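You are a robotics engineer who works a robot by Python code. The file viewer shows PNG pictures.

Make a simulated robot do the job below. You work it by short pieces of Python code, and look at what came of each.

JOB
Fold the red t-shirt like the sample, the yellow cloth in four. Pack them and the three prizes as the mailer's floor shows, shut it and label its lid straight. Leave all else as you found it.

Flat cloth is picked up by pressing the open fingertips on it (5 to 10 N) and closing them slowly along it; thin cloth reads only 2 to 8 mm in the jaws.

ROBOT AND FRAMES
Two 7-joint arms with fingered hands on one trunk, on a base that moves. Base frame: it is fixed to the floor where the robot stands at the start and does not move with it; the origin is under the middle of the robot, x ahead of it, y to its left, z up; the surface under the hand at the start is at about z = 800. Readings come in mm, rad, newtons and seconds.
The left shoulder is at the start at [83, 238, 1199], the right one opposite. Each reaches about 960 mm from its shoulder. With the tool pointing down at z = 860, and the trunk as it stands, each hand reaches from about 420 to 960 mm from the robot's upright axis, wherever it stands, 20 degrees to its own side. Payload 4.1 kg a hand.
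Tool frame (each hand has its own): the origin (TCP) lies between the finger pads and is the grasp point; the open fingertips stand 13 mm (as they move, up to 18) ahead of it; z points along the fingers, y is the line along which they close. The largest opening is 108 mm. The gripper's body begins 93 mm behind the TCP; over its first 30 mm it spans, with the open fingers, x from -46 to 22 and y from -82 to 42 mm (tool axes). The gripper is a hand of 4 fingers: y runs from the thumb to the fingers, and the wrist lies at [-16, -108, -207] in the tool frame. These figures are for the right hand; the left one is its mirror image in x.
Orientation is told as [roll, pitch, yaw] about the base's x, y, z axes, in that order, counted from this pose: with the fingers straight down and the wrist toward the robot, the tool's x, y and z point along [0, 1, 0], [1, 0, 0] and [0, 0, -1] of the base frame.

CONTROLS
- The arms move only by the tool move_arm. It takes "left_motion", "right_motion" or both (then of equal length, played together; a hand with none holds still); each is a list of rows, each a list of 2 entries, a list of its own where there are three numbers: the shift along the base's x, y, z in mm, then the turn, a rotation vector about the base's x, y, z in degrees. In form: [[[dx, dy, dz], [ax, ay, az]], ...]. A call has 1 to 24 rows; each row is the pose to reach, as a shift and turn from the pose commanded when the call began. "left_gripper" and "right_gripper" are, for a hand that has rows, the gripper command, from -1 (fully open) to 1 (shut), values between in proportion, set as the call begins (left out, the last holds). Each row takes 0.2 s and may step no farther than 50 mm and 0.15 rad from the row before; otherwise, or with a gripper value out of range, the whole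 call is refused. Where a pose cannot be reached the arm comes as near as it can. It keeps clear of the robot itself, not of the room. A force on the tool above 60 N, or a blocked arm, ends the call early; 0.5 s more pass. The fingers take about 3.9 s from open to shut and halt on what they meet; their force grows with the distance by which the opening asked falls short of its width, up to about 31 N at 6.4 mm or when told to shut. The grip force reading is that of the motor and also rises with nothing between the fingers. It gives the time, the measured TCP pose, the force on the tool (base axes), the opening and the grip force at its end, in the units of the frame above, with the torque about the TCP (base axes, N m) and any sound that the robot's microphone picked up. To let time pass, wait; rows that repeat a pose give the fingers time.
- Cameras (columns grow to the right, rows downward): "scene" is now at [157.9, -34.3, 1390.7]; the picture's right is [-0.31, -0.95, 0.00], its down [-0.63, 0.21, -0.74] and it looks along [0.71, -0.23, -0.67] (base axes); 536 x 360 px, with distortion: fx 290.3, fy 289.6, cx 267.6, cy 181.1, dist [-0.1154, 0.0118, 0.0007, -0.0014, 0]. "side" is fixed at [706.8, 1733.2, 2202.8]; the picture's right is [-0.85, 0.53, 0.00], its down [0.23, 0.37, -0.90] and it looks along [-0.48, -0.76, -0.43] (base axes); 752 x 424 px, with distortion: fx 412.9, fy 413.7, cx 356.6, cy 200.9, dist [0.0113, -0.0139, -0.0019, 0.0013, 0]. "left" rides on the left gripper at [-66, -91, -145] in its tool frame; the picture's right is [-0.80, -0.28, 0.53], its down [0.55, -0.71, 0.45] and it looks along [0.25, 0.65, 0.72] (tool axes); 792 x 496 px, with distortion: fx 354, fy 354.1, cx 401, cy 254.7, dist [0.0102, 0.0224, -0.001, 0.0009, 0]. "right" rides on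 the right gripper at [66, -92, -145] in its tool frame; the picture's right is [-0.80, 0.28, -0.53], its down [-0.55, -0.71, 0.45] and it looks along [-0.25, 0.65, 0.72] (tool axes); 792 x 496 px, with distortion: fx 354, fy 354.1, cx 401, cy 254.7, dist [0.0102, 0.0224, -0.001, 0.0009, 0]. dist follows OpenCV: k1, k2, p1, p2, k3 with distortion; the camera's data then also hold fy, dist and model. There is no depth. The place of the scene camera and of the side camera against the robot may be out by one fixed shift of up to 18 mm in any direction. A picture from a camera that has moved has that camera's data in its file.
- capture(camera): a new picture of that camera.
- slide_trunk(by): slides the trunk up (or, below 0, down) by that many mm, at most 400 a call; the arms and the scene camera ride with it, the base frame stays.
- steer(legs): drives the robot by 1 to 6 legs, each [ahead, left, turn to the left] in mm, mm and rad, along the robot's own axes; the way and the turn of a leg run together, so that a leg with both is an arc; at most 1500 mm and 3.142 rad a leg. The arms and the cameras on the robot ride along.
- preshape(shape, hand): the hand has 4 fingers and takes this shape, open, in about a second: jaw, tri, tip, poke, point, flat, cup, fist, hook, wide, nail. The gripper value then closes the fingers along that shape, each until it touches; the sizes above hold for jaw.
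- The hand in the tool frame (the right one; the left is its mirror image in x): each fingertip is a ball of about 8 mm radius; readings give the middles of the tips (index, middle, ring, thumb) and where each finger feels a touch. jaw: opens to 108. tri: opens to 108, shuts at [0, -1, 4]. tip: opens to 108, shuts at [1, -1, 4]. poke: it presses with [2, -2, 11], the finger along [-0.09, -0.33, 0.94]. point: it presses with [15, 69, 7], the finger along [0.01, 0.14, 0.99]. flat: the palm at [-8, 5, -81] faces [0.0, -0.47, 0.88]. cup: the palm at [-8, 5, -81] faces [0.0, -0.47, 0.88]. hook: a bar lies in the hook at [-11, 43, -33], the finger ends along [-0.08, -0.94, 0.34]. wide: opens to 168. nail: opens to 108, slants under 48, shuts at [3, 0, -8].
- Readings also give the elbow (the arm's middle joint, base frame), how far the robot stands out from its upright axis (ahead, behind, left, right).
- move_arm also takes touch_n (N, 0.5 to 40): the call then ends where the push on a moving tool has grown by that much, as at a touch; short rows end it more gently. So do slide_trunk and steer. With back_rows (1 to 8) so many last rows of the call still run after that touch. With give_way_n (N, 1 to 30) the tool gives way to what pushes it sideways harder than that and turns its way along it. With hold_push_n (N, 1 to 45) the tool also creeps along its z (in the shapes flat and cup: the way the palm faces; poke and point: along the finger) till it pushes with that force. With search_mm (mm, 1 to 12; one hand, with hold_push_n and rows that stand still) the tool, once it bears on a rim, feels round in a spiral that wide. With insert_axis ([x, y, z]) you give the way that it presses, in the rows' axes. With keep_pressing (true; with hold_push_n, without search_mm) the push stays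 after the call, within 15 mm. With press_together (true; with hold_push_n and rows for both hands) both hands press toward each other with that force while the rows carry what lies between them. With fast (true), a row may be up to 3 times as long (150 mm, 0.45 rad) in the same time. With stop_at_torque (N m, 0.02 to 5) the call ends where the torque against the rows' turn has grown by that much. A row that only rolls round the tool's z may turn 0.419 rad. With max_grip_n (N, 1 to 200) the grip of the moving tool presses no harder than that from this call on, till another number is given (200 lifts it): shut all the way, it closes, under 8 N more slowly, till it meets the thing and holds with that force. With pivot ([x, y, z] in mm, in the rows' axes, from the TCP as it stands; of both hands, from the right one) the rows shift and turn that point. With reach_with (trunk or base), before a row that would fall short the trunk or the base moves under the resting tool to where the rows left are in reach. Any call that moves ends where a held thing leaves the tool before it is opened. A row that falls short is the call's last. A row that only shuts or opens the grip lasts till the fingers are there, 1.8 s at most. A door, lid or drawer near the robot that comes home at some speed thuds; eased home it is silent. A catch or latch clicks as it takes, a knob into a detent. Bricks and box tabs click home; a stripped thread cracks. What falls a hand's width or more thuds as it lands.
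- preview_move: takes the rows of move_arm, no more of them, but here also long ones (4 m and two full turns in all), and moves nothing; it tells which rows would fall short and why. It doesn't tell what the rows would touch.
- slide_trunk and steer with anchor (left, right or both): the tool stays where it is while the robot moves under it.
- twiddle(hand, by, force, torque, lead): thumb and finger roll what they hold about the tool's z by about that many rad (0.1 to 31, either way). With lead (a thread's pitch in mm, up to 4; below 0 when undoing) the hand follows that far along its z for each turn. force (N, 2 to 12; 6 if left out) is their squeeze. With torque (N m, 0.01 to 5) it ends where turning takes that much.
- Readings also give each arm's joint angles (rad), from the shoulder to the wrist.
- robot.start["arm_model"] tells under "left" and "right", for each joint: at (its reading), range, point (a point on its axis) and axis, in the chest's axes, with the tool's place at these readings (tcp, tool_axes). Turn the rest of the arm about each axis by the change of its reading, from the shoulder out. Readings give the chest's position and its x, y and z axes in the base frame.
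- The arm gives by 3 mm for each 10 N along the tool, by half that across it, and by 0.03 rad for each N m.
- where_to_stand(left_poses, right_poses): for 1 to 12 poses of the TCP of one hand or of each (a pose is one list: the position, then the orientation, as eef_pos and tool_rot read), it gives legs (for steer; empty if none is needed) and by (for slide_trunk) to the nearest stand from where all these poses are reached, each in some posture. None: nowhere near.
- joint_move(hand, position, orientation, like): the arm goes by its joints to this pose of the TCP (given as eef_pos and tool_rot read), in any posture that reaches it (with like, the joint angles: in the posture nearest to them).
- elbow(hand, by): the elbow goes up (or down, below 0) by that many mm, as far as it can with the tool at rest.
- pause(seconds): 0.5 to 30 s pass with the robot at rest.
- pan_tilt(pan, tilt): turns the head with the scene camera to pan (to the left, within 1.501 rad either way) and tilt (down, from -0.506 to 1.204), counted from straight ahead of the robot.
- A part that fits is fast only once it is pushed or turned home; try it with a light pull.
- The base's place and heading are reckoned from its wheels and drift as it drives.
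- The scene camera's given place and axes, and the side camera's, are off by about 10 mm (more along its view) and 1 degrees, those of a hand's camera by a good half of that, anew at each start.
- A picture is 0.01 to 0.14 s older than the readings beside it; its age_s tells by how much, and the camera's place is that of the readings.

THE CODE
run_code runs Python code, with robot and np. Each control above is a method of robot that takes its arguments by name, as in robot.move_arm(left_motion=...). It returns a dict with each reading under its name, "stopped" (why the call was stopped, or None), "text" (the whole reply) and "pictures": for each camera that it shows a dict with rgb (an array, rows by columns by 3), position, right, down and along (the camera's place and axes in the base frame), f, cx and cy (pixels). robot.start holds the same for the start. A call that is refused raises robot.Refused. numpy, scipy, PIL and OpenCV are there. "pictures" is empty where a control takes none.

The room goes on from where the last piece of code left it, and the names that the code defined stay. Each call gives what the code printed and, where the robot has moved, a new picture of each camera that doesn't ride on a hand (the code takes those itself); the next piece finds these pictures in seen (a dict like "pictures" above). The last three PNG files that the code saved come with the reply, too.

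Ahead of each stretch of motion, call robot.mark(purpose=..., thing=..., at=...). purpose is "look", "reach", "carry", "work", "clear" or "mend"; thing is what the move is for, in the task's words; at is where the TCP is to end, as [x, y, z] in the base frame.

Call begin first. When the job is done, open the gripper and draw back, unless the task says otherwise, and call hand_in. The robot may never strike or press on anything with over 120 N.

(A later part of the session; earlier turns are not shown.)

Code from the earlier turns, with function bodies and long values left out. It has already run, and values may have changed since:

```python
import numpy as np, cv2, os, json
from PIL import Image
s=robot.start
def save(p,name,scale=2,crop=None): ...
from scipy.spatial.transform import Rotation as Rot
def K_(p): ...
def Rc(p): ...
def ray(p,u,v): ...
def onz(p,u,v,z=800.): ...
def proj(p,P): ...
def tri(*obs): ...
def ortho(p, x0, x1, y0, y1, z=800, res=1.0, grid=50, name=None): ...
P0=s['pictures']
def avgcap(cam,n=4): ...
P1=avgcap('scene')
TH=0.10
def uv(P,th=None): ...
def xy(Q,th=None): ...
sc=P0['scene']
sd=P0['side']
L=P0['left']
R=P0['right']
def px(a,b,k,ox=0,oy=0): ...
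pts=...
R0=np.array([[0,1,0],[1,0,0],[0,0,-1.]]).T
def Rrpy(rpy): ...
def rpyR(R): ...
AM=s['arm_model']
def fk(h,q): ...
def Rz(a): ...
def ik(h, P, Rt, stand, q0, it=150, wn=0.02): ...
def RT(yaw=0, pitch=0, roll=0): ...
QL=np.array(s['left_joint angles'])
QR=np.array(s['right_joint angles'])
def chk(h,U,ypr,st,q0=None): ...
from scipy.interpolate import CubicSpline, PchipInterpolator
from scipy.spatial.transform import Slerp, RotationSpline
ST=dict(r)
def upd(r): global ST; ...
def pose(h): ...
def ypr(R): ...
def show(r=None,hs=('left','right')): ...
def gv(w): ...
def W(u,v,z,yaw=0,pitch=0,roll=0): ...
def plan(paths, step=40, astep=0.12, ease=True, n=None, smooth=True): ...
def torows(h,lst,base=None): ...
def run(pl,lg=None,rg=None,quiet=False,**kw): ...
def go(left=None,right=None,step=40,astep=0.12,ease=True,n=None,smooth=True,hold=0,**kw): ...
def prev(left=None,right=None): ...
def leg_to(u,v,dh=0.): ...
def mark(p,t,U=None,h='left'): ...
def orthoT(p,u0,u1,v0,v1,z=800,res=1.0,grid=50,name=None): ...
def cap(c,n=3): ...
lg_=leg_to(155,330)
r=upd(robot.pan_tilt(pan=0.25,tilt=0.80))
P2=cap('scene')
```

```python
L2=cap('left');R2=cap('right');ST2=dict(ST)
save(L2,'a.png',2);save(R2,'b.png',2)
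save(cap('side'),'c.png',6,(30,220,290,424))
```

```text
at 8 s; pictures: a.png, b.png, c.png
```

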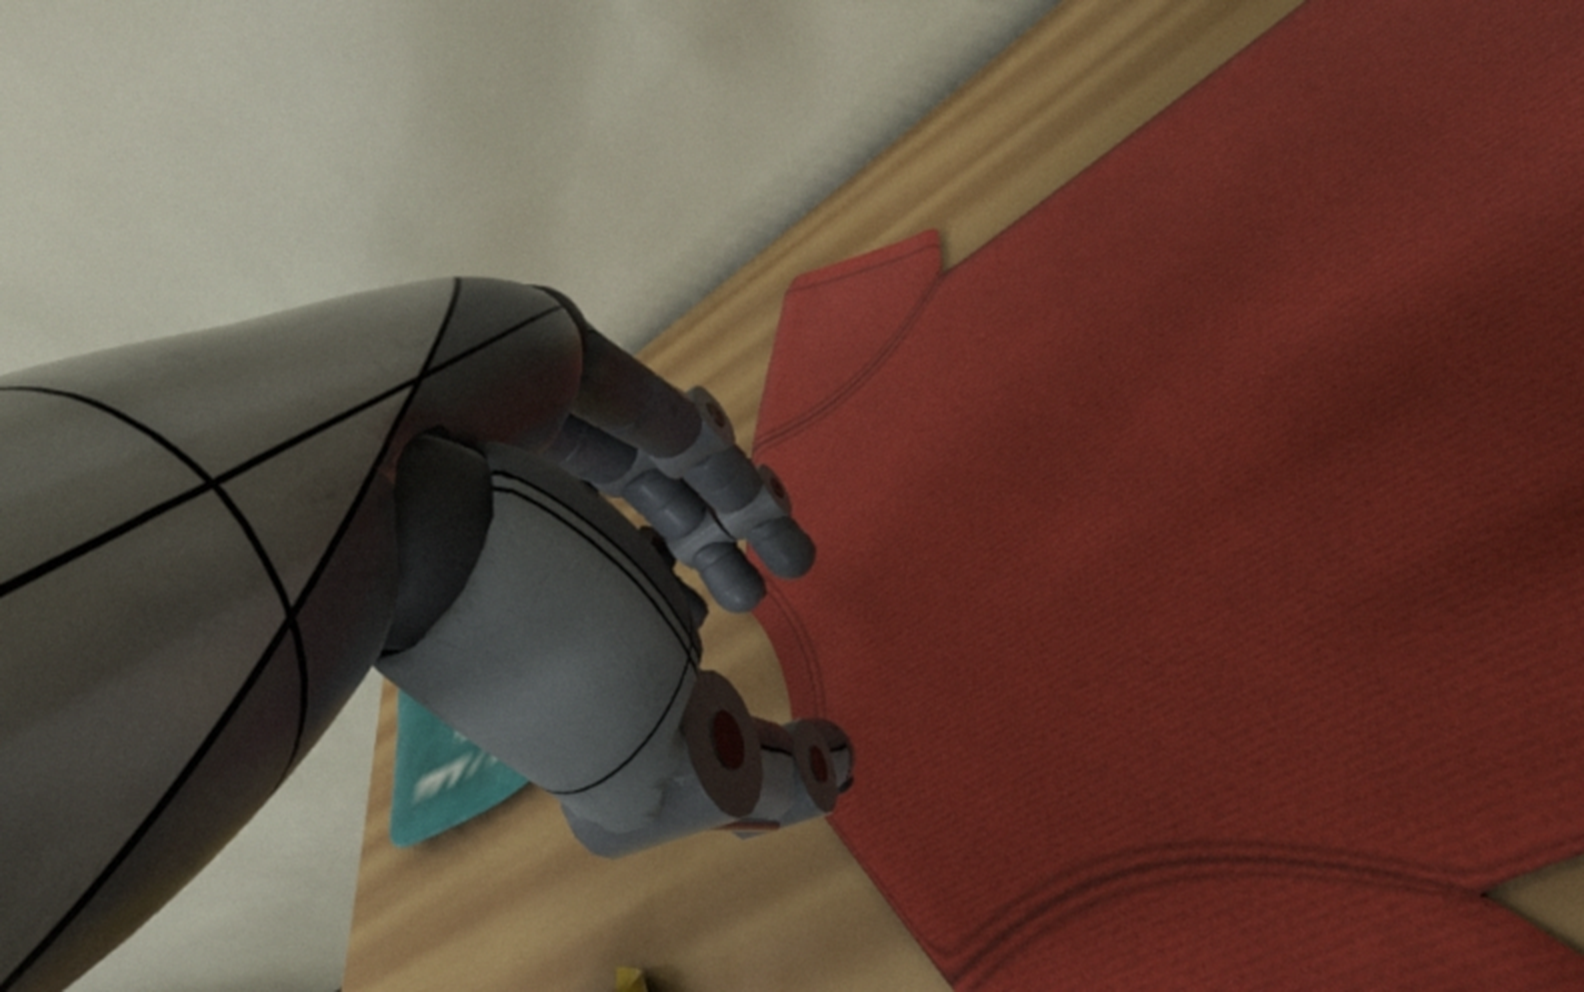

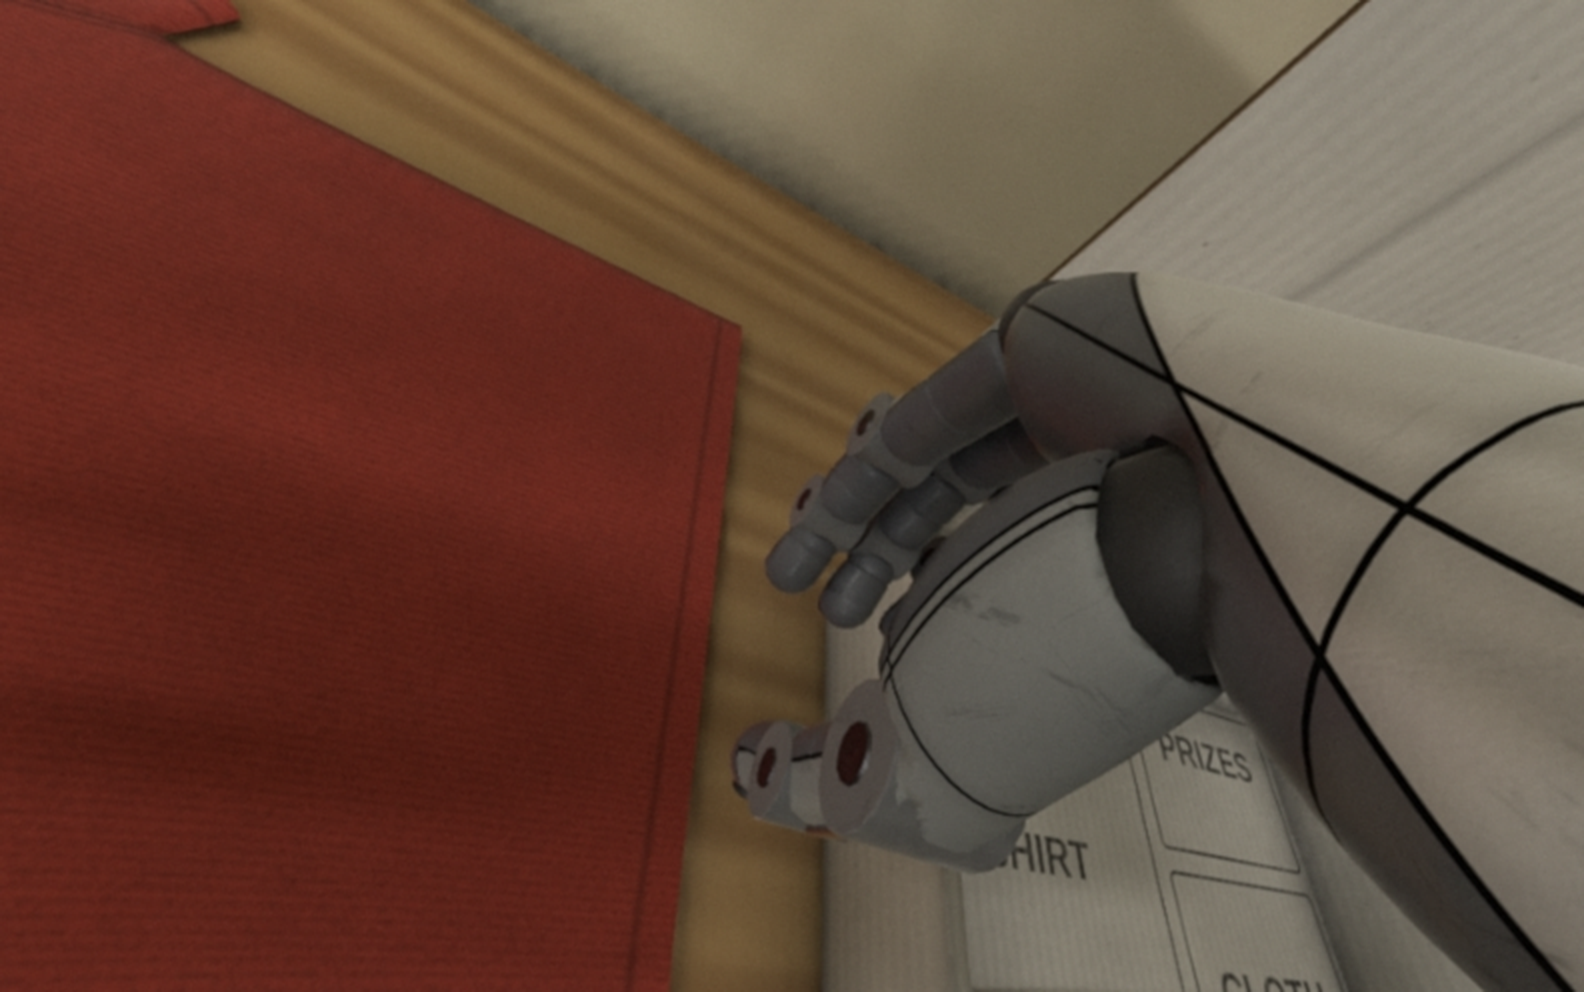

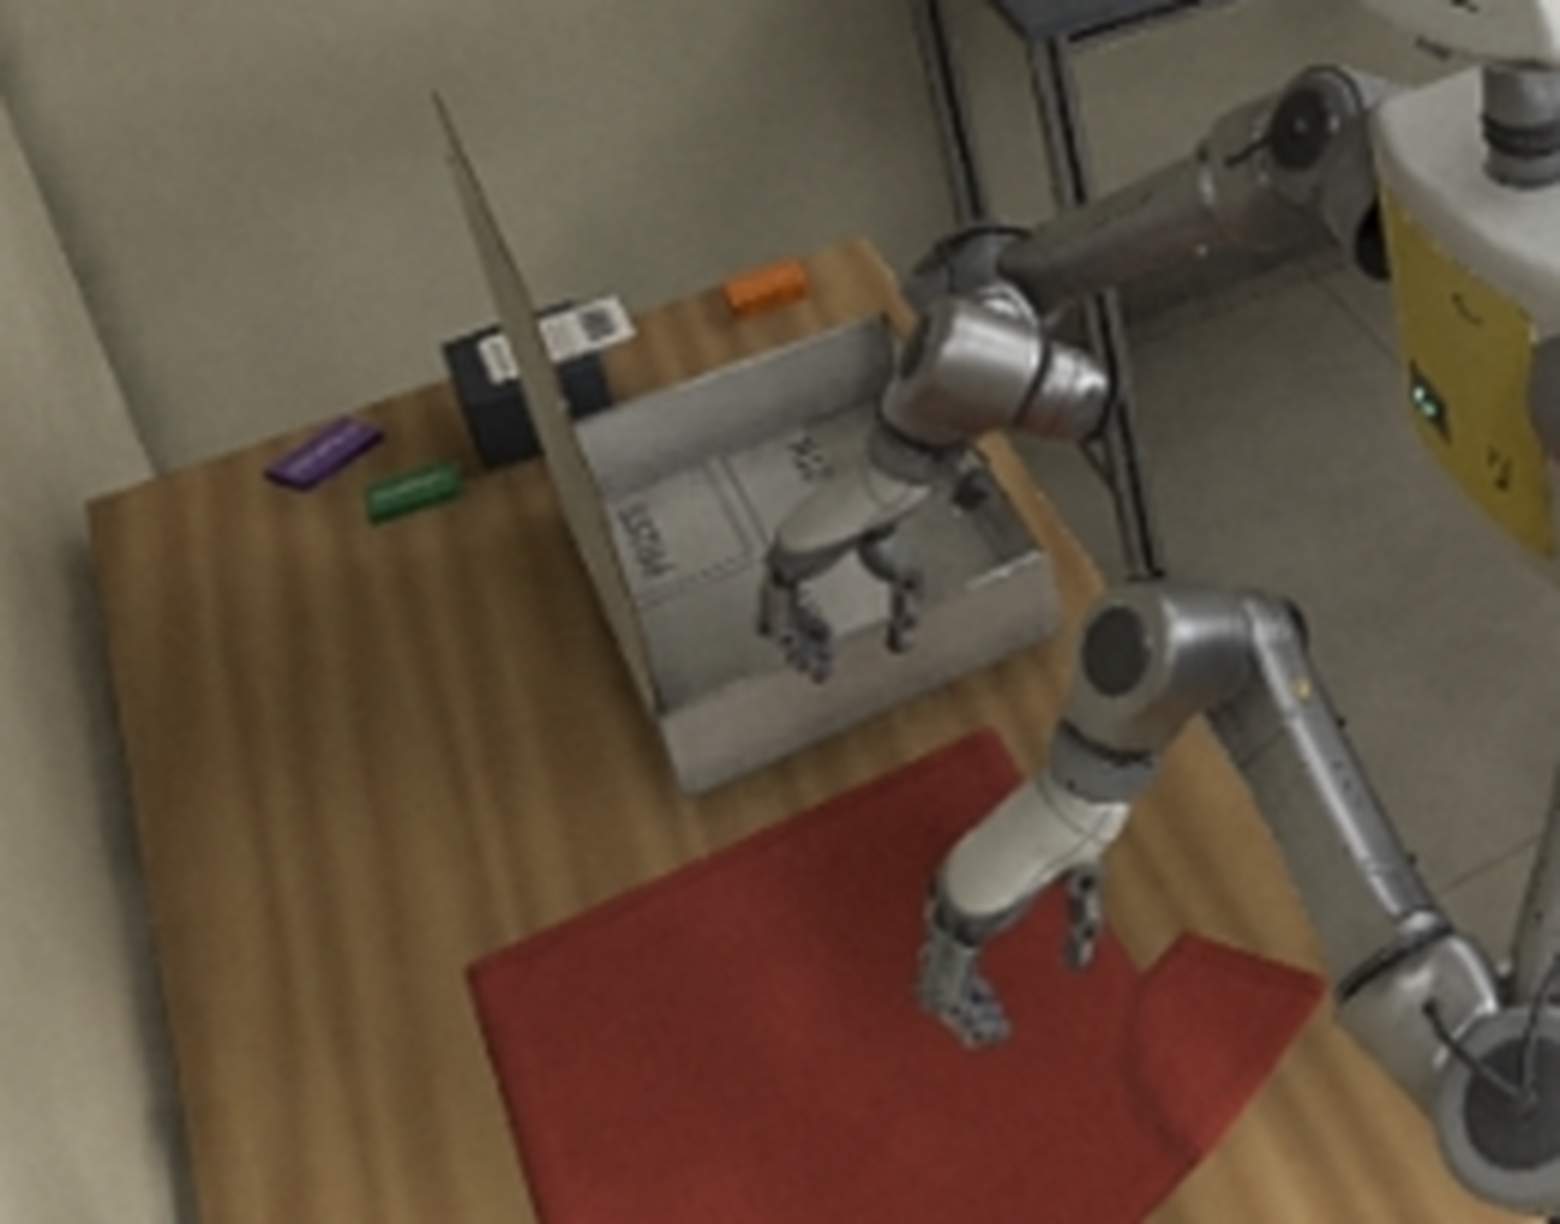

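```python
from scipy.optimize import least_squares
CAL={c:np.zeros(6) for c in ('scene','left','right','side')}
def corr(p,cam,cal=None):
    c=CAL[cam] if cal is None else cal
    R=Rc(p); q=dict(p); Rn=R@Rot.from_rotvec(c[3:]).as_matrix()
    q['position']=np.array(p['position'],float)+R@c[:3]; q['right'],q['down'],q['along']=Rn[:,0],Rn[:,1],Rn[:,2]
    return q
def tipw(st,h,i): return np.array(st[h+'_eef_pos'])+Rrpy(st[h+'_tool_rot'])@np.array(st[h+'_fingertips'][i])
# obs: (cam, picture, stand, landmark, (u,v))
OBS=[]
def ob(cam,p,stand,k,d,ox=0,oy=0):
    for nm,(a,b) in d.items(): OBS.append((cam,p,stand,nm,px(a,b,k,ox,oy)))
ob('scene',P0['scene'],0,3,{'hn':(414,800),'hf':(381,518),'sf2':(110,565),'sf1':(30,552),'FLb':(530,857),'FLt':(505,800),'FRb':(1018,678)})
ob('scene',P1,0,3,{'hf':(1301,629),'sf1':(1027,459),'sf2':(1076,508),'af':(1053,520),'FLb':(1218,1027),'FLt':(1258,978)})
ob('left',P0['left'],0,2,{'hn':(964,632),'hf':(707,261),'FLb':(1303,695),'FLt':(1292,592)})
ob('right',P0['right'],0,2,{'FRb':(672,884)})
ob('side',P0['side'],0,6,{'hn':(995,730),'hf':(468,970),'sn1':(1329,981),'sn2':(1187,932),'an':(1139,974),'FLb':(1060,632)},30,220)
ob('scene',P2,1,3,{'hn':(1299,922),'hf':(1257,544),'sf1':(887,411),'sf2':(970,463),'af':(952,486),'sn1':(717,938),'sn2':(885,884),'an':(876,833),'FLb':(1413,1069),'FLt':(1485,1030)})
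ob('left',L2,1,2,{'sf1':(795,277),'sf2':(938,228),'af':(944,273),'an':(1484,894)})
ob('right',R2,1,2,{'hf':(742,325),'sf2':(240,21),'af':(170,38)})
KN=[('left',L2,tipw(ST2,'left',0),px(792,554,2)),('left',L2,tipw(ST2,'left',1),px(741,588,2)),('right',R2,tipw(ST2,'right',0),px(790,568,2)),('right',R2,tipw(ST2,'right',1),px(843,604,2)),
    ('left',P0['left'],tipw(s,'left',0),px(759,470,2)),('left',P0['left'],tipw(s,'left',1),px(714,504,2)),('left',P0['left'],tipw(s,'left',2),px(663,527,2)),
    ('right',P0['right'],tipw(s,'right',0),px(825,475,2)),('right',P0['right'],tipw(s,'right',1),px(873,507,2)),('right',P0['right'],tipw(s,'right',2),px(927,528,2)),
    ('scene',P2,tipw(ST2,'left',3),px(735,592,3)),('scene',P2,tipw(ST2,'right',3),px(1318,720,3)),('scene',P2,tipw(ST2,'left',0),px(778,530,3)),('scene',P2,tipw(ST2,'right',0),px(1317,655,3)),
    ('scene',P0['scene'],tipw(s,'left',3),px(311,852,3)),('scene',P0['scene'],tipw(s,'right',3),px(1034,620,3))]
for cam,p,X,o in KN: print(cam,proj(p,X)[0]-o)
def BA(flat,cur,nst):
    names=sorted(set(o[3] for o in OBS)); X0=[]
    for n in names:
        o=[a for a in OBS if a[3]==n][0]; X0.append(onz(o[1],*o[4],810))
    cams=list(CAL)
    x0=np.r_[np.zeros(24),np.zeros(3*nst),805,np.ravel(X0)]
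    def f(x):
        cal={c:x[6*i:6*i+6] for i,c in enumerate(cams)}; so=x[24:24+3*nst].reshape(-1,3); zt=x[24+3*nst]; X=x[25+3*nst:].reshape(-1,3); res=[]
        for cam,p,stn,nm,o in OBS:
            Xw=X[names.index(nm)]
            if stn!=cur: Xw=Rz(so[stn][2])@Xw+np.r_[so[stn][:2],0]
            res+=list((proj(corr(p,cam,cal[cam]),Xw)[0]-o)/0.7)
        for cam,p,Xk,o in KN: res+=list((proj(corr(p,cam,cal[cam]),Xk)[0]-o)/1.2)
        for c in cams:
            k=1 if c in('scene','side') else 0.55
            res+=list(cal[c][:3]/(7*k))+list(cal[c][3:]/(0.011*k))
        res+=list((so/np.array([8,8,0.01])).ravel()); res.append((zt-803)/10)
        for n,dz in flat.items(): res.append((X[names.index(n)][2]-zt-dz)/1.0)
        return np.array(res)
    sol=least_squares(f,x0,loss='soft_l1',x_scale='jac'); x=sol.x
    for i,c in enumerate(cams): CAL[c]=x[6*i:6*i+6]; print(c,CAL[c][:3],np.degrees(CAL[c][3:]).round(2).tolist())
    print('stands',x[24:24+3*nst].round(3).tolist(),'table z',x[24+3*nst],'rms',np.sqrt(np.mean(sol.fun**2)))
    X=x[25+3*nst:].reshape(-1,3); LM={n:uv(X[i]) for i,n in enumerate(names)}
    for n in names: print(n,LM[n])
    return LM,sol
flat={n:3 for n in ('hn','hf','sf1','sf2','af','sn1','sn2','an')}; flat.update({'FLb':1,'FRb':1})
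LM,sol=BA(flat,1,2)
```

```text
left [5.3 5.2]
left [6.8 4.8]
right [3.6 1.1]
right [5.  0.1]
left [7.4 5.3]
left [6.1 2.8]
left [4.8 4.9]
right [1.4 3.1]
right [2.6 1.8]
right [0.4 4.9]
scene [1.9 3. ]
scene [-0.6  1. ]
scene [0.5 4.9]
scene [-1.7  1.4]
scene [3.7 4.1]
scene [-0.6  4.3]
scene [5.5 2.3 8.3] [-0.62, -0.37, -0.7]
left [ 4.2  2.4 -3. ] [-0.04, -0.08, -0.13]
right [2.5 0.9 6.4] [-0.11, -0.15, 0.32]
side [ 1.3 -0.4 -1.5] [-0.04, -0.03, -0.1]
stands [-0.632, 1.825, 0.003, 0.0, -0.0, 0.0] table z 804.3907948234838 rms 0.6852442849723803
FLb [503.9   1.4 805.5]
FLt [506.1  -0.7 880.1]
FRb [ 504.3 -410.7  805.6]
af [945.5 366.6 806.8]
an [578.9 364.  807.3]
hf [942.7  77.6 807.1]
hn [582.4  73.6 807.4]
sf1 [1042.5  450.7  807.6]
sf2 [980.2 354.2 807.7]
sn1 [480.9 445.7 807.3]
sn2 [543.7 349.5 807.6]
at 8 s; pictures: none, as the robot has not moved
```

```python
def cap(c,n=3): return corr(avgcap(c,n),c)
P1c=corr(P1,'scene');P2c=corr(P2,'scene');L2c=corr(L2,'left');R2c=corr(R2,'right')
ims=[orthoT(p,740,1140,620,960,822,0.7,50) for p in (P1c,P2c,L2c)]
Image.fromarray(np.hstack(ims)).save('a.png')
orthoT(P1c,420,1150,-50,950,807,0.8,50,'b.png')
print(uv(tri((P1c,*px(645,410,9,150,95)),(P2c,*px(420,490,3)),(L2c,*px(394,843,2)))[0]))
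```

```text
[798.2 863.7 811.3]
at 8 s; pictures: a.png, b.png
```

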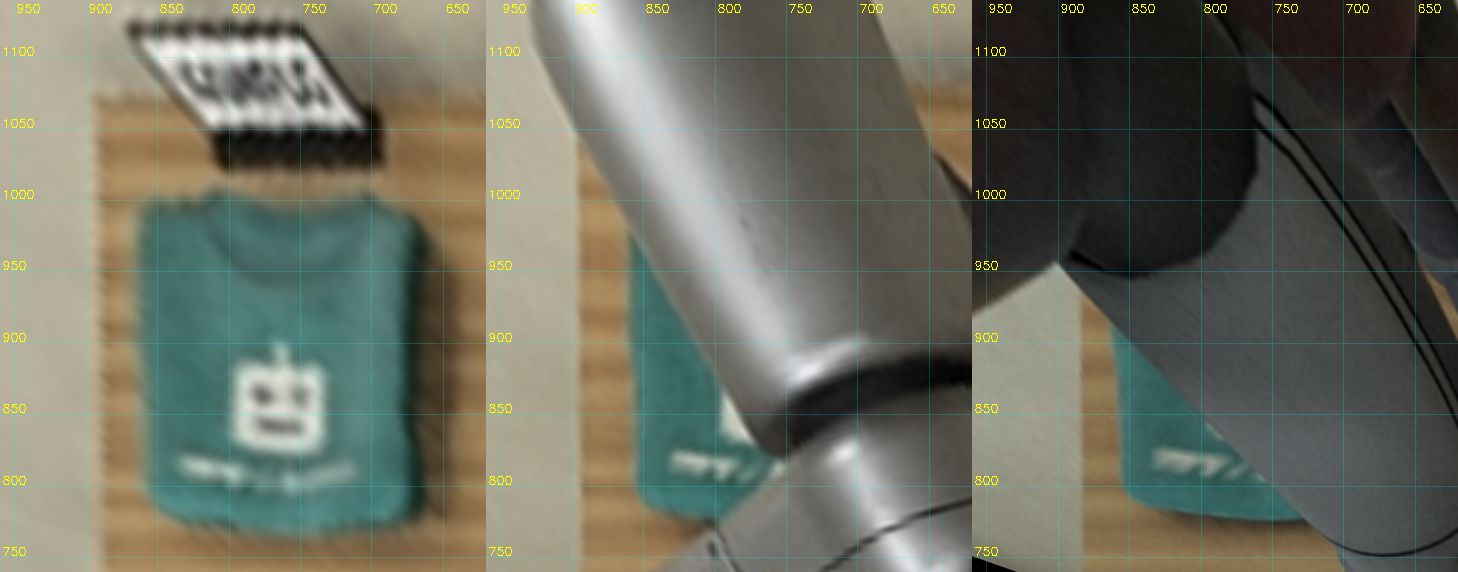

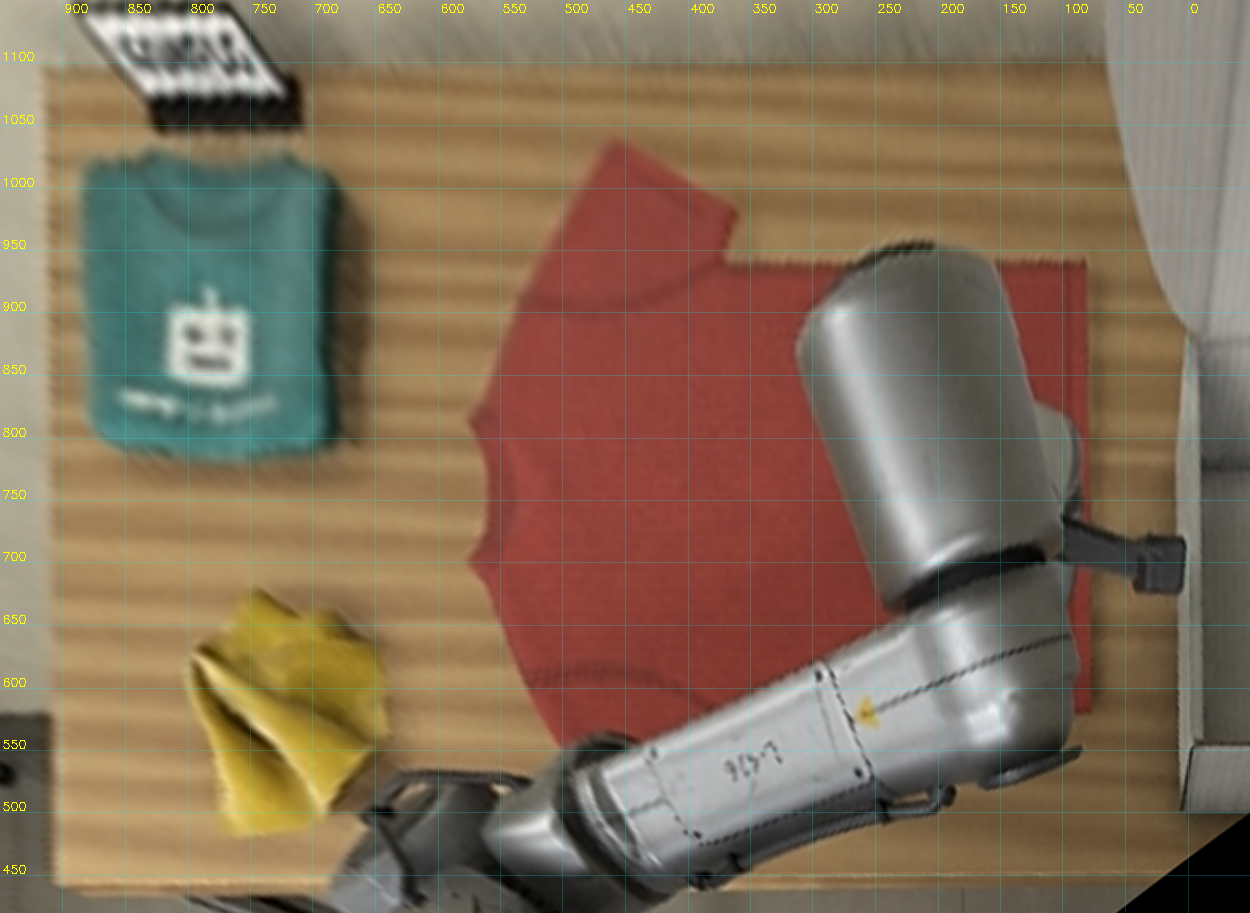

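```python
def stand_now():
    x,y,hd=ST['robot x, y, heading']; return (x,y,hd,ST['chest position'][2])
def ikmin(h,P,Rt,stand,q0,it=40):
    return ik(h,P,Rt,stand,q0,it=it,wn=0.002)
def spheres(h,q,stand):
    p,R,pts,axs=fk(h,q); Rb=Rz(stand[2]); c=np.array([stand[0],stand[1],stand[3]])+Rb@np.array([4.,0,0])
    out=[]
    for t in np.linspace(0,1,6): out.append(('upper',pts[1]*(1-t)+pts[3]*t,55))
    k=pts[4]+axs[4]*np.dot(pts[5]-pts[4],axs[4]); e=pts[4]+axs[4]*np.dot(pts[3]-pts[4],axs[4])
    out.append(('elbow',pts[3],65))
    for t in np.linspace(0,1,8): out.append(('fore',e*(1-t)+k*t,45))
    d=(pts[5]-k)/np.linalg.norm(pts[5]-k)
    out+= [('wrist',pts[5],50),('wrist',pts[5]+d*20,50),('wrist',pts[6],42)]
    m=1 if h=='right' else -1
    for nm,a,rr in (('hand',(-16,-50,-135),38),('hand',(-14,-10,-105),36),('hand',(-14,25,-80),34),('cam',(66,-92,-145),24),('cam',(35,-92,-165),15)):
        out.append((nm,p+R@np.array([m*a[0],a[1],a[2]]),rr))
    return [(n,uv(Rb@a+c),r_) for n,a,r_ in out]
BOXES={'table':((445,-590,770),(1095,905,804)),'mailer':((503,-412,804),(800,2,881)),'lid':((785,-410,880),(812,0,1240)),'wings':((785,-485,900),(812,75,1150)),'wall':((1130,-2000,0),(1300,2000,2500))}
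def clear(h,q,stand,skip=()):
    best={}
    for n,a,r_ in spheres(h,q,stand):
        for b,(lo,hi) in BOXES.items():
            if b in skip: continue
            d=np.linalg.norm(np.maximum(0,np.maximum(np.array(lo)-a,a-np.array(hi))))-r_
            if b not in best or d<best[b][0]: best[b]=(round(d),n)
    return best
def sim(pl,stand=None,q0=None,skip=(),every=1):
    stand=stand or stand_now(); qs={}
    for h,lst in pl.items():
        q=np.array(ST[h+'_joint angles']) if q0 is None else q0[h]; worst={}; em=0
        for i,(P_,R_) in enumerate(lst):
            q,ep,er,pts=ikmin(h,P_,R_,stand,q); em=max(em,ep+er*3)
            for b,(d,n) in clear(h,q,stand,skip).items():
                if b not in worst or d<worst[b][0]: worst[b]=(d,n,i)
        print(h,'rows',len(lst),'maxerr %.0f'%em,'q',q.round(2).tolist(),'elb',uv(pts[3]).round(),{k:v for k,v in worst.items() if v[0]<80}); qs[h]=q
    return qs
pl=plan({'left':[W(790,465,935,-3,1),W(920,448,890,-7,2),W(1010,438,848,-10,2)],'right':[W(735,185,935,-17,1,-6),W(850,175,885,-16,2,-13),W(915,116,848,-15,2,-14)]})
qs=sim(pl)
r=robot.preview_move(left_motion=torows('left',pl['left']),right_motion=torows('right',pl['right'])); print(r)
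```

```text
left rows 11 maxerr 0 q [1.1, 0.4, -0.99, 0.97, 0.72, -0.93, 0.66] elb [ 588.  616. 1062.] {'wall': (62, 'hand', 10)}
right rows 11 maxerr 0 q [1.14, 0.68, -1.38, 1.48, 0.6, -1.39, 1.4] elb [ 579.  -64. 1103.] {'lid': (72, 'fore', 10), 'wings': (32, 'fore', 10)}
{'stopped': None, 'text': 'every row is in reach\nleft fingertips at the last pose, as now bent (base frame): [[987.0, 527.0, 845.0], [990.0, 544.0, 844.0], [992.0, 561.0, 849.0], [933.0, 541.0, 844.0]]\nright fingertips at the last pose, as now bent (base frame): [[925.0, 209.0, 842.0], [922.0, 192.0, 847.0], [919.0, 177.0, 855.0], [874.0, 208.0, 845.0]]', 'every row is in reach': '', 'left fingertips at the last pose, as now bent (base frame)': [[987.0, 527.0, 845.0], [990.0, 544.0, 844.0], [992.0, 561.0, 849.0], [933.0, 541.0, 844.0]], 'right fingertips at the last pose, as now bent (base frame)': [[925.0, 209.0, 842.0], [922.0, 192.0, 847.0], [919.0, 177.0, 855.0], [874.0, 208.0, 845.0]], 'pictures': {}}
at 8 s; pictures: scene, side
```

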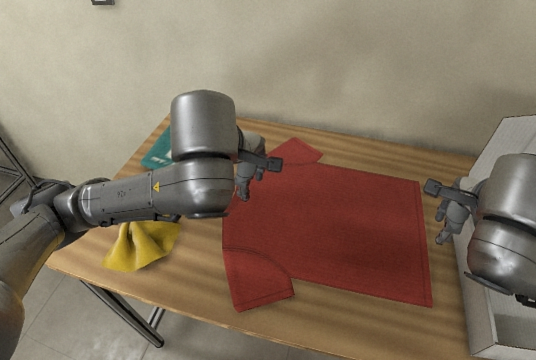

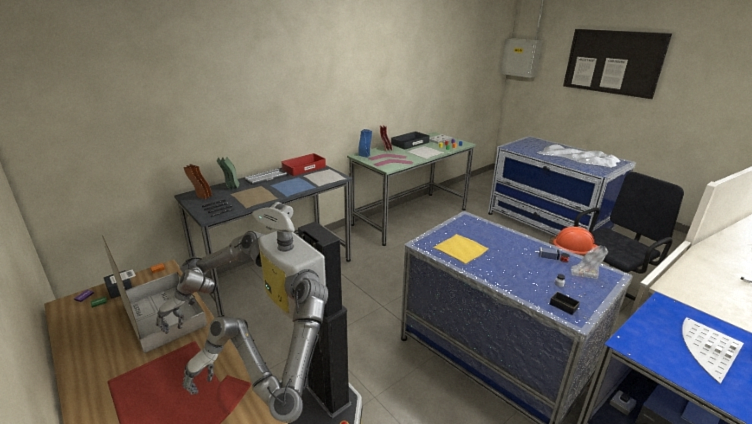

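```python
def level_pitch(h,yaw,roll,tips=None):
    t=np.array(ST[h+'_fingertips'] if tips is None else tips); best=None
    for p_ in np.arange(-12,12,0.25):
        z=(RT(yaw,p_,roll)@t.T)[2]; e=abs(z[:3].min()-z[3])
        if best is None or e<best[0]: best=(e,p_,z.min()-8)
    return best[1:]
print(level_pitch('left',-10,0),level_pitch('right',-15,-12))
pl=plan({'left':[W(790,465,935,-3,1),W(920,448,890,-7,2),W(1008,438,846,-10,2)],'right':[W(735,185,935,-17,1,-6),W(850,175,885,-16,3,-12),W(915,120,846,-15,4,-12)]})
mark('reach','red t-shirt: far sleeve and hem corner',[1008,438,822])
r=run(pl)
print(clear('right',np.array(ST['right_joint angles']),stand_now()))
L3=cap('left');R3=cap('right');ST3=dict(ST)
def marktips(p,h,name,k=2,crop=None,z=807):
    im=cv2.resize(p['rgb'],None,fx=k,fy=k,interpolation=cv2.INTER_CUBIC)
    for i in range(4):
        X=tipw(ST,h,i); a=(proj(p,X)[0]+0.5)*k; b=(proj(p,[X[0],X[1],z])[0]+0.5)*k
        cv2.circle(im,tuple(int(t) for t in a),3,(0,255,0),-1); cv2.circle(im,tuple(int(t) for t in b),4,(0,255,255),1)
    if crop: im=im[crop[1]*k:crop[3]*k,crop[0]*k:crop[2]*k]
    if name: Image.fromarray(im).save(name)
    return im
marktips(L3,'left','a.png');marktips(R3,'right','b.png')
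save(cap('side'),'c.png',6,(30,220,290,424))
```

```text
(np.float64(2.75), np.float64(-12.749067738350732)) (np.float64(4.25), np.float64(-12.531564566493369))
t 10.8 stopped: None | base [150. 320.] 0.007 chest z 1195.2
  left uvz [1008.2  437.4  846.1] ypr [-9.9  1.9 -0.2] F [0.5 0.9 0.9] w 40.5 g 0.0 elb [ 584.  620. 1048.] q [1.06, 0.39, -0.9, 1.03, 0.66, -0.98, 0.65]
  right uvz [914.9 120.3 845.9] ypr [-15.    4.2 -12.1] F [ 1.1 -0.3  0. ] w 32.1 g 0.0 elb [ 573.  -73. 1094.] q [1.11, 0.7, -1.35, 1.53, 0.53, -1.4, 1.44]
    left joints allow a turn about the tool's z of : [0.698, -1.047]
    right joints allow a turn about the tool's z of : [1.396, -2.094]
{'table': (98, 'hand'), 'mailer': (129, 'fore'), 'lid': (77, 'fore'), 'wings': (40, 'fore'), 'wall': (167, 'hand')}
at 11 s; pictures: scene, side, a.png, b.png, c.png
```

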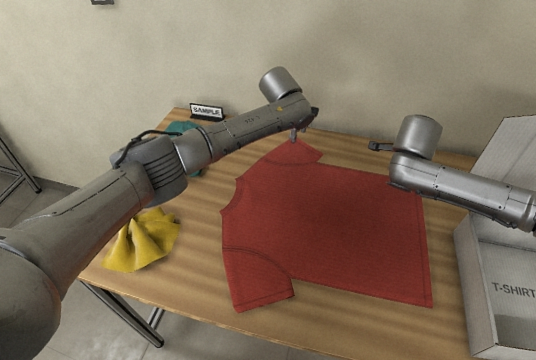

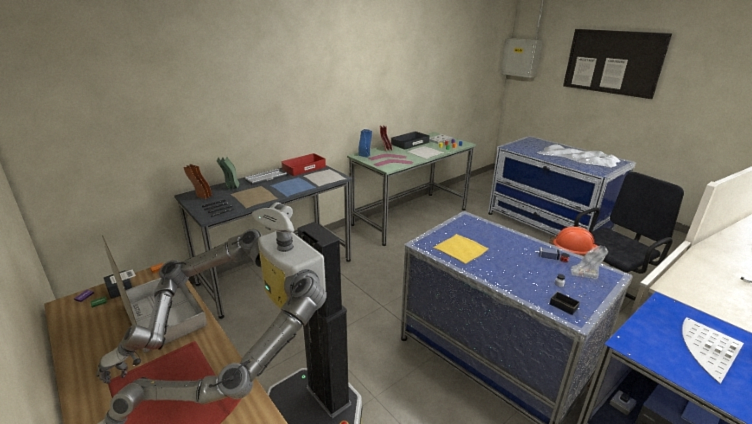

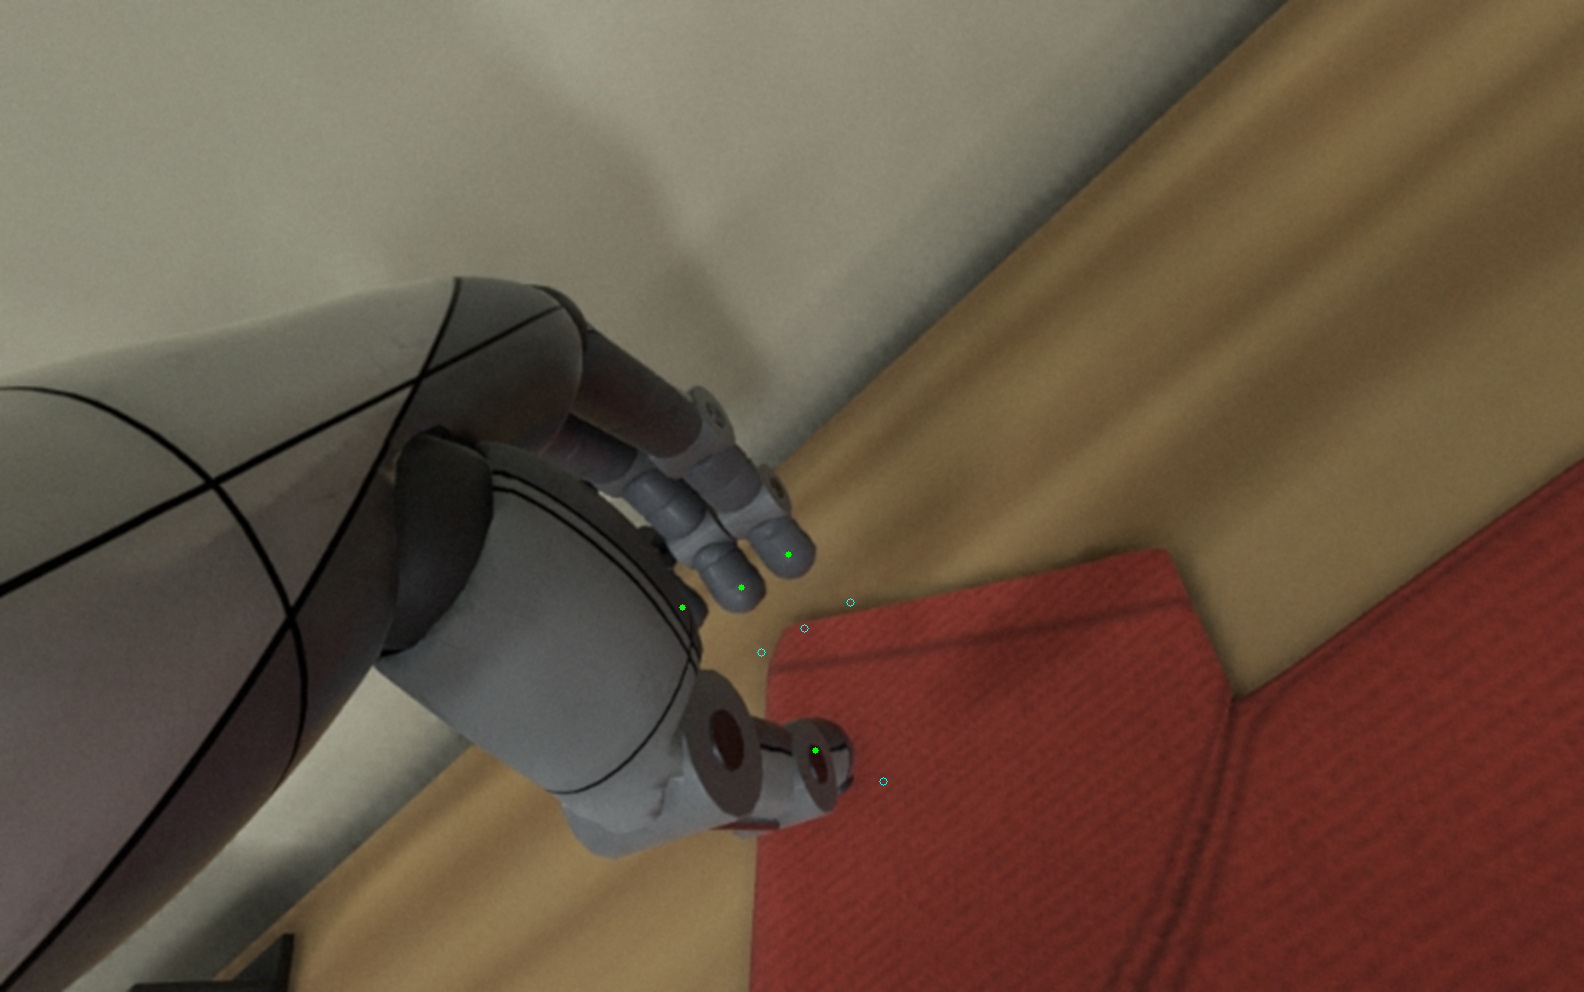

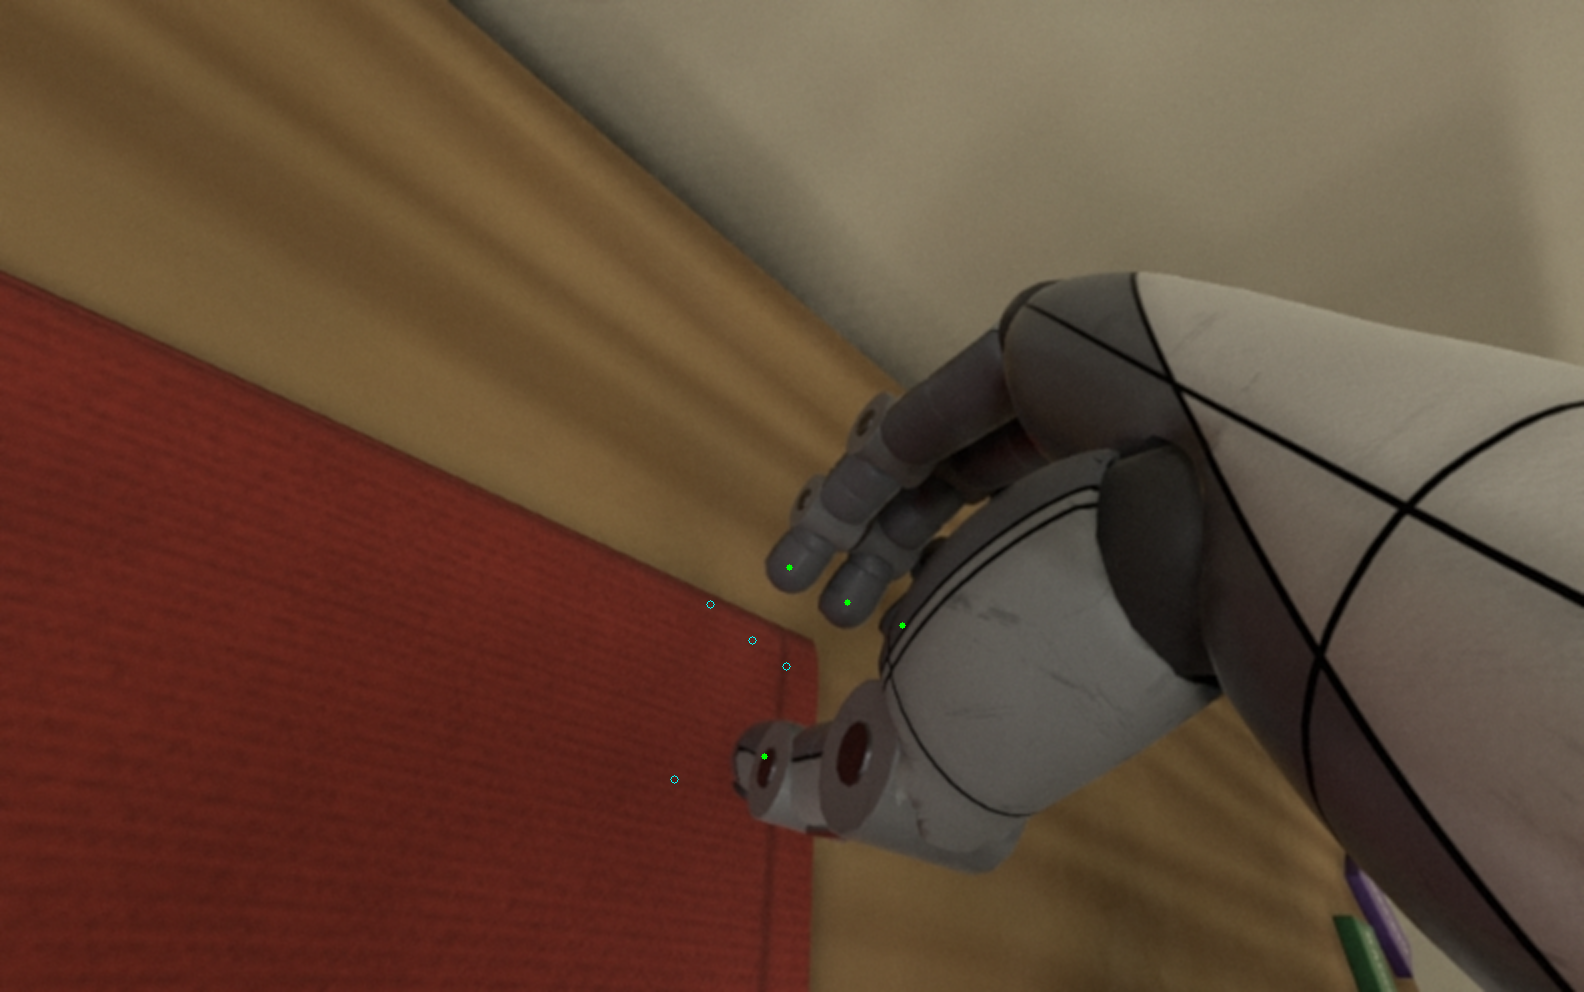

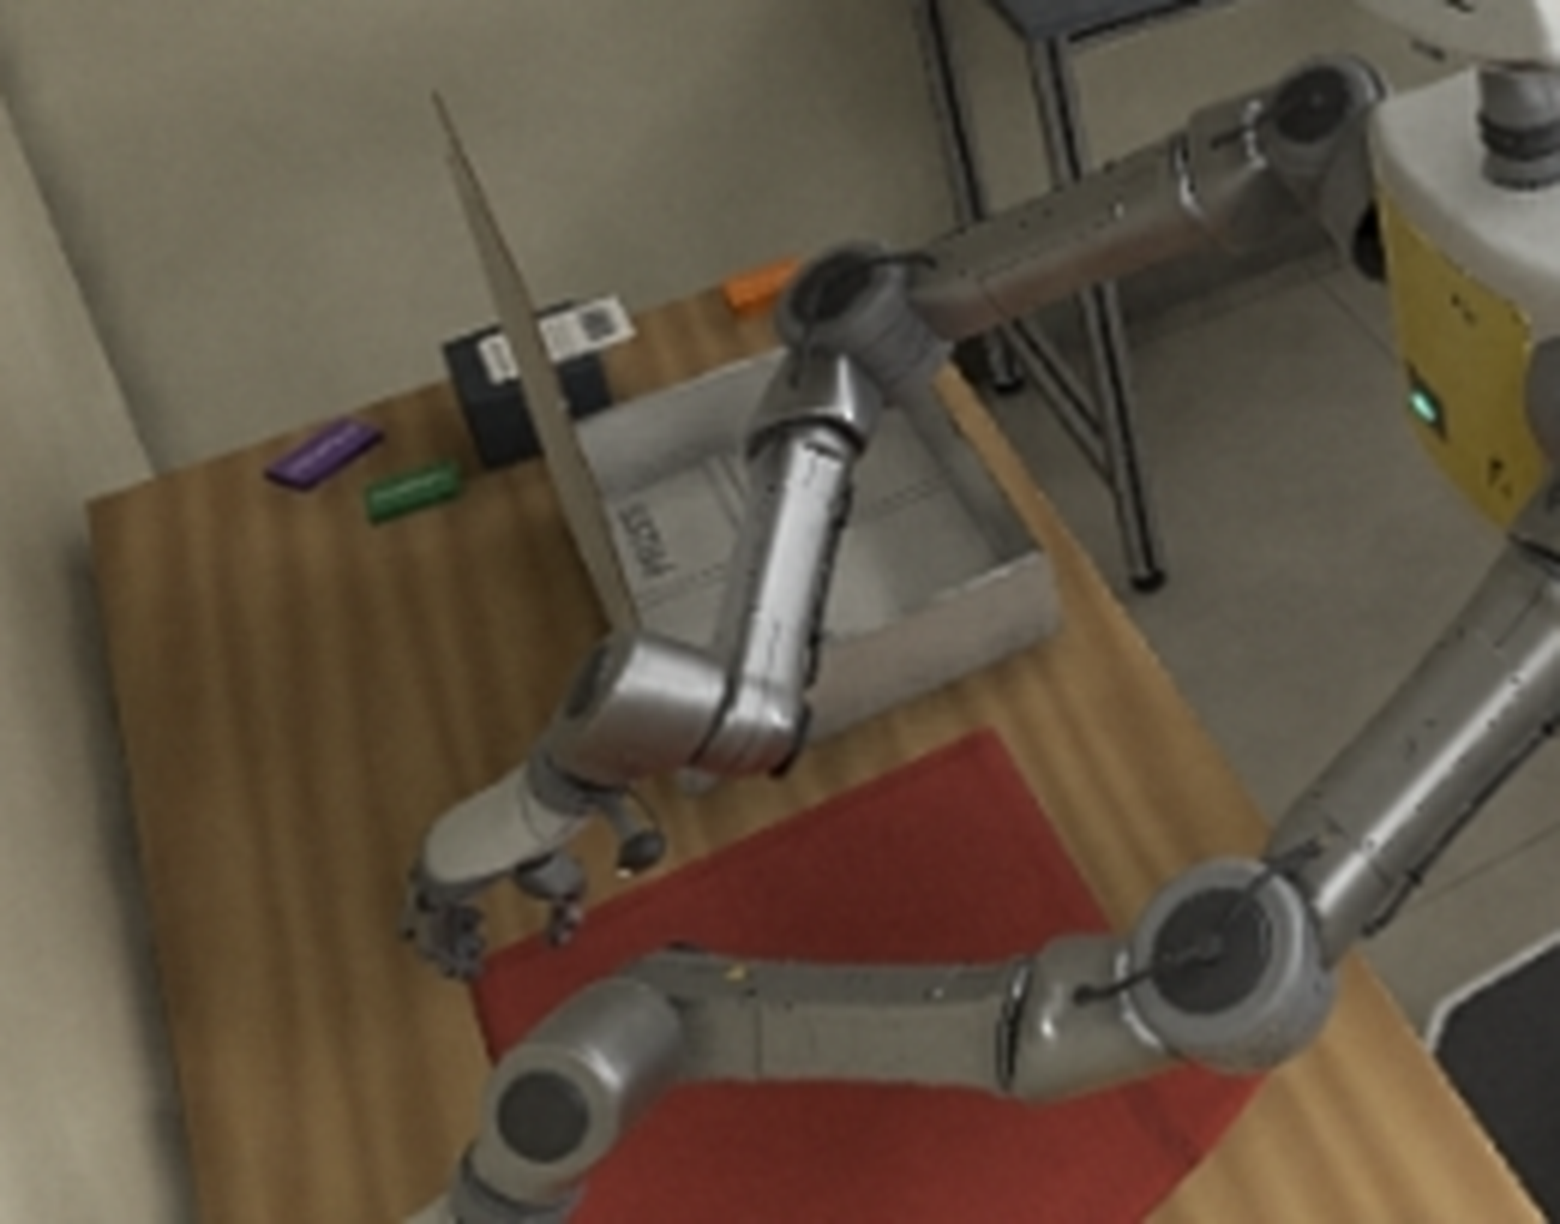

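```python
mark('reach','red t-shirt: far sleeve and hem corner',[1002,436,820])
r=go(left=[W(1002,436,828,-10,2.75)],right=[W(915,110,828,-15,4.25,-12)],n=2,quiet=True)
Z=[[0,0,0],[0,0,0]]
r=upd(robot.move_arm(left_motion=[Z]*5,right_motion=[Z]*5,hold_push_n=7)); show(r)
print(r['left_fingertips'],r['right_fingertips'])
print([uv(tipw(ST,h,i)).tolist() for h in ('left','right') for i in range(4)])
```

```text
t 13.5 stopped: None | base [150. 320.] 0.007 chest z 1195.2
  left uvz [1002.3  436.7  819.5] ypr [-10.3   2.7   0.3] F [0.8 0.6 1.8] w 40.5 g 0.0 elb [ 576.  621. 1031.] q [1.02, 0.38, -0.92, 1.03, 0.6, -0.94, 0.66]
  right uvz [915.2 107.3 817.2] ypr [-15.    4.1 -12.1] F [-0.2 -0.7  1.6] w 32.1 g 0.2 elb [ 566.  -76. 1079.] q [1.07, 0.7, -1.36, 1.49, 0.49, -1.34, 1.44]
    left_mean force : [1.93, 1.14, 1.58]
    right_mean force : [0.71, -0.4, 1.13]
    left joints allow a turn about the tool's z of : [0.698, -1.047]
    right joints allow a turn about the tool's z of : [1.396, -1.92]
[[-8.1, 26.8, 4.2], [10.0, 27.8, 6.0], [27.4, 29.0, 0.0], [2.0, -28.2, 3.4]] [[8.5, 25.0, 4.7], [-10.5, 24.8, 3.4], [-27.0, 25.5, -0.4], [-1.7, -25.1, 3.1]]
[[1027.3939579894952, 423.9413618325296, 816.5233716890978], [1031.6977395349356, 441.56435384423645, 814.8627642808157], [1035.7053932343747, 458.4901055823128, 820.999346385406], [975.110457177256, 443.7170302208858, 814.7888738913609], [941.6063755854358, 107.76996981060609, 812.6389798537363], [936.3073036826065, 90.23784588739545, 817.8614761639149], [932.5105810148586, 75.37586535978865, 825.0646998714814], [890.5877840245358, 111.4720945046426, 812.7260883600359]]
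at 14 s; pictures: scene, side
```

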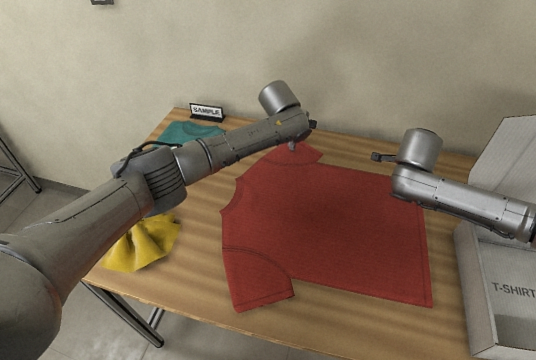

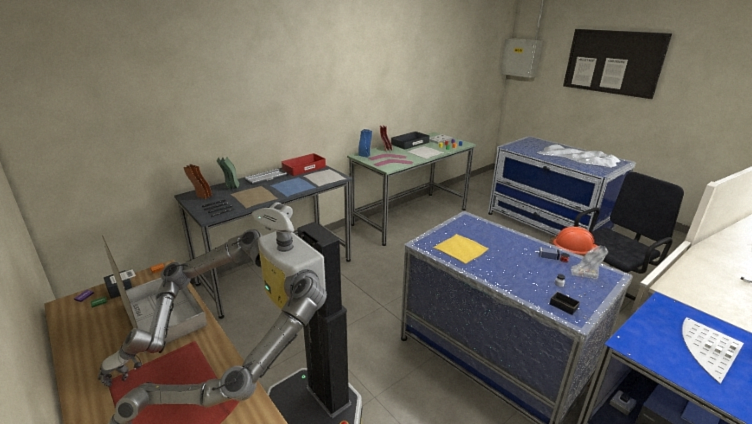

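```python
def tipsU(h): return np.array([uv(tipw(ST,h,i)) for i in range(4)]).round(1).tolist()
r=upd(robot.move_arm(left_motion=[Z]*6,right_motion=[Z]*6,hold_push_n=7)); show(r)
print(r['left_fingertips'],r['right_fingertips'])
print(tipsU('left'),tipsU('right'))
a=marktips(cap('left'),'left',None,3,(280,220,560,460));b=marktips(cap('right'),'right',None,3,(250,220,530,460))
Image.fromarray(np.hstack([a,b])).save('a.png')
```

```text
t 15.2 stopped: None | base [150. 320.] 0.007 chest z 1195.3
  left uvz [1002.2  436.4  815.6] ypr [-10.4   2.6   0.3] F [0.7 0.6 5.8] w 38.4 g 0.0 elb [ 575.  617. 1031.] q [1.02, 0.37, -0.92, 1.0, 0.61, -0.92, 0.66]
  right uvz [915.3 106.8 815.7] ypr [-15.    4.1 -12.1] F [-1.1  1.   7.7] w 33.1 g 0.0 elb [ 566.  -75. 1078.] q [1.07, 0.69, -1.36, 1.48, 0.49, -1.34, 1.44]
    left_mean force : [-0.05, 0.78, 3.86]
    right_mean force : [-0.52, 0.39, 5.38]
    left joints allow a turn about the tool's z of : [0.698, -1.047]
    right joints allow a turn about the tool's z of : [1.396, -1.92]
[[-8.1, 26.8, 4.2], [10.0, 27.8, 6.0], [27.4, 29.0, 0.0], [2.0, -28.2, 3.4]] [[8.5, 25.0, 4.7], [-10.5, 24.8, 3.4], [-27.0, 25.5, -0.4], [-2.5, -26.1, 3.3]]
[[1027.2, 423.6, 812.6], [1031.6, 441.2, 810.9], [1035.6, 458.1, 817.0], [975.0, 443.5, 810.9]] [[941.8, 107.3, 811.1], [936.5, 89.7, 816.4], [932.7, 74.9, 823.6], [889.6, 110.4, 811.1]]
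at 15 s; pictures: scene, side, a.png
```

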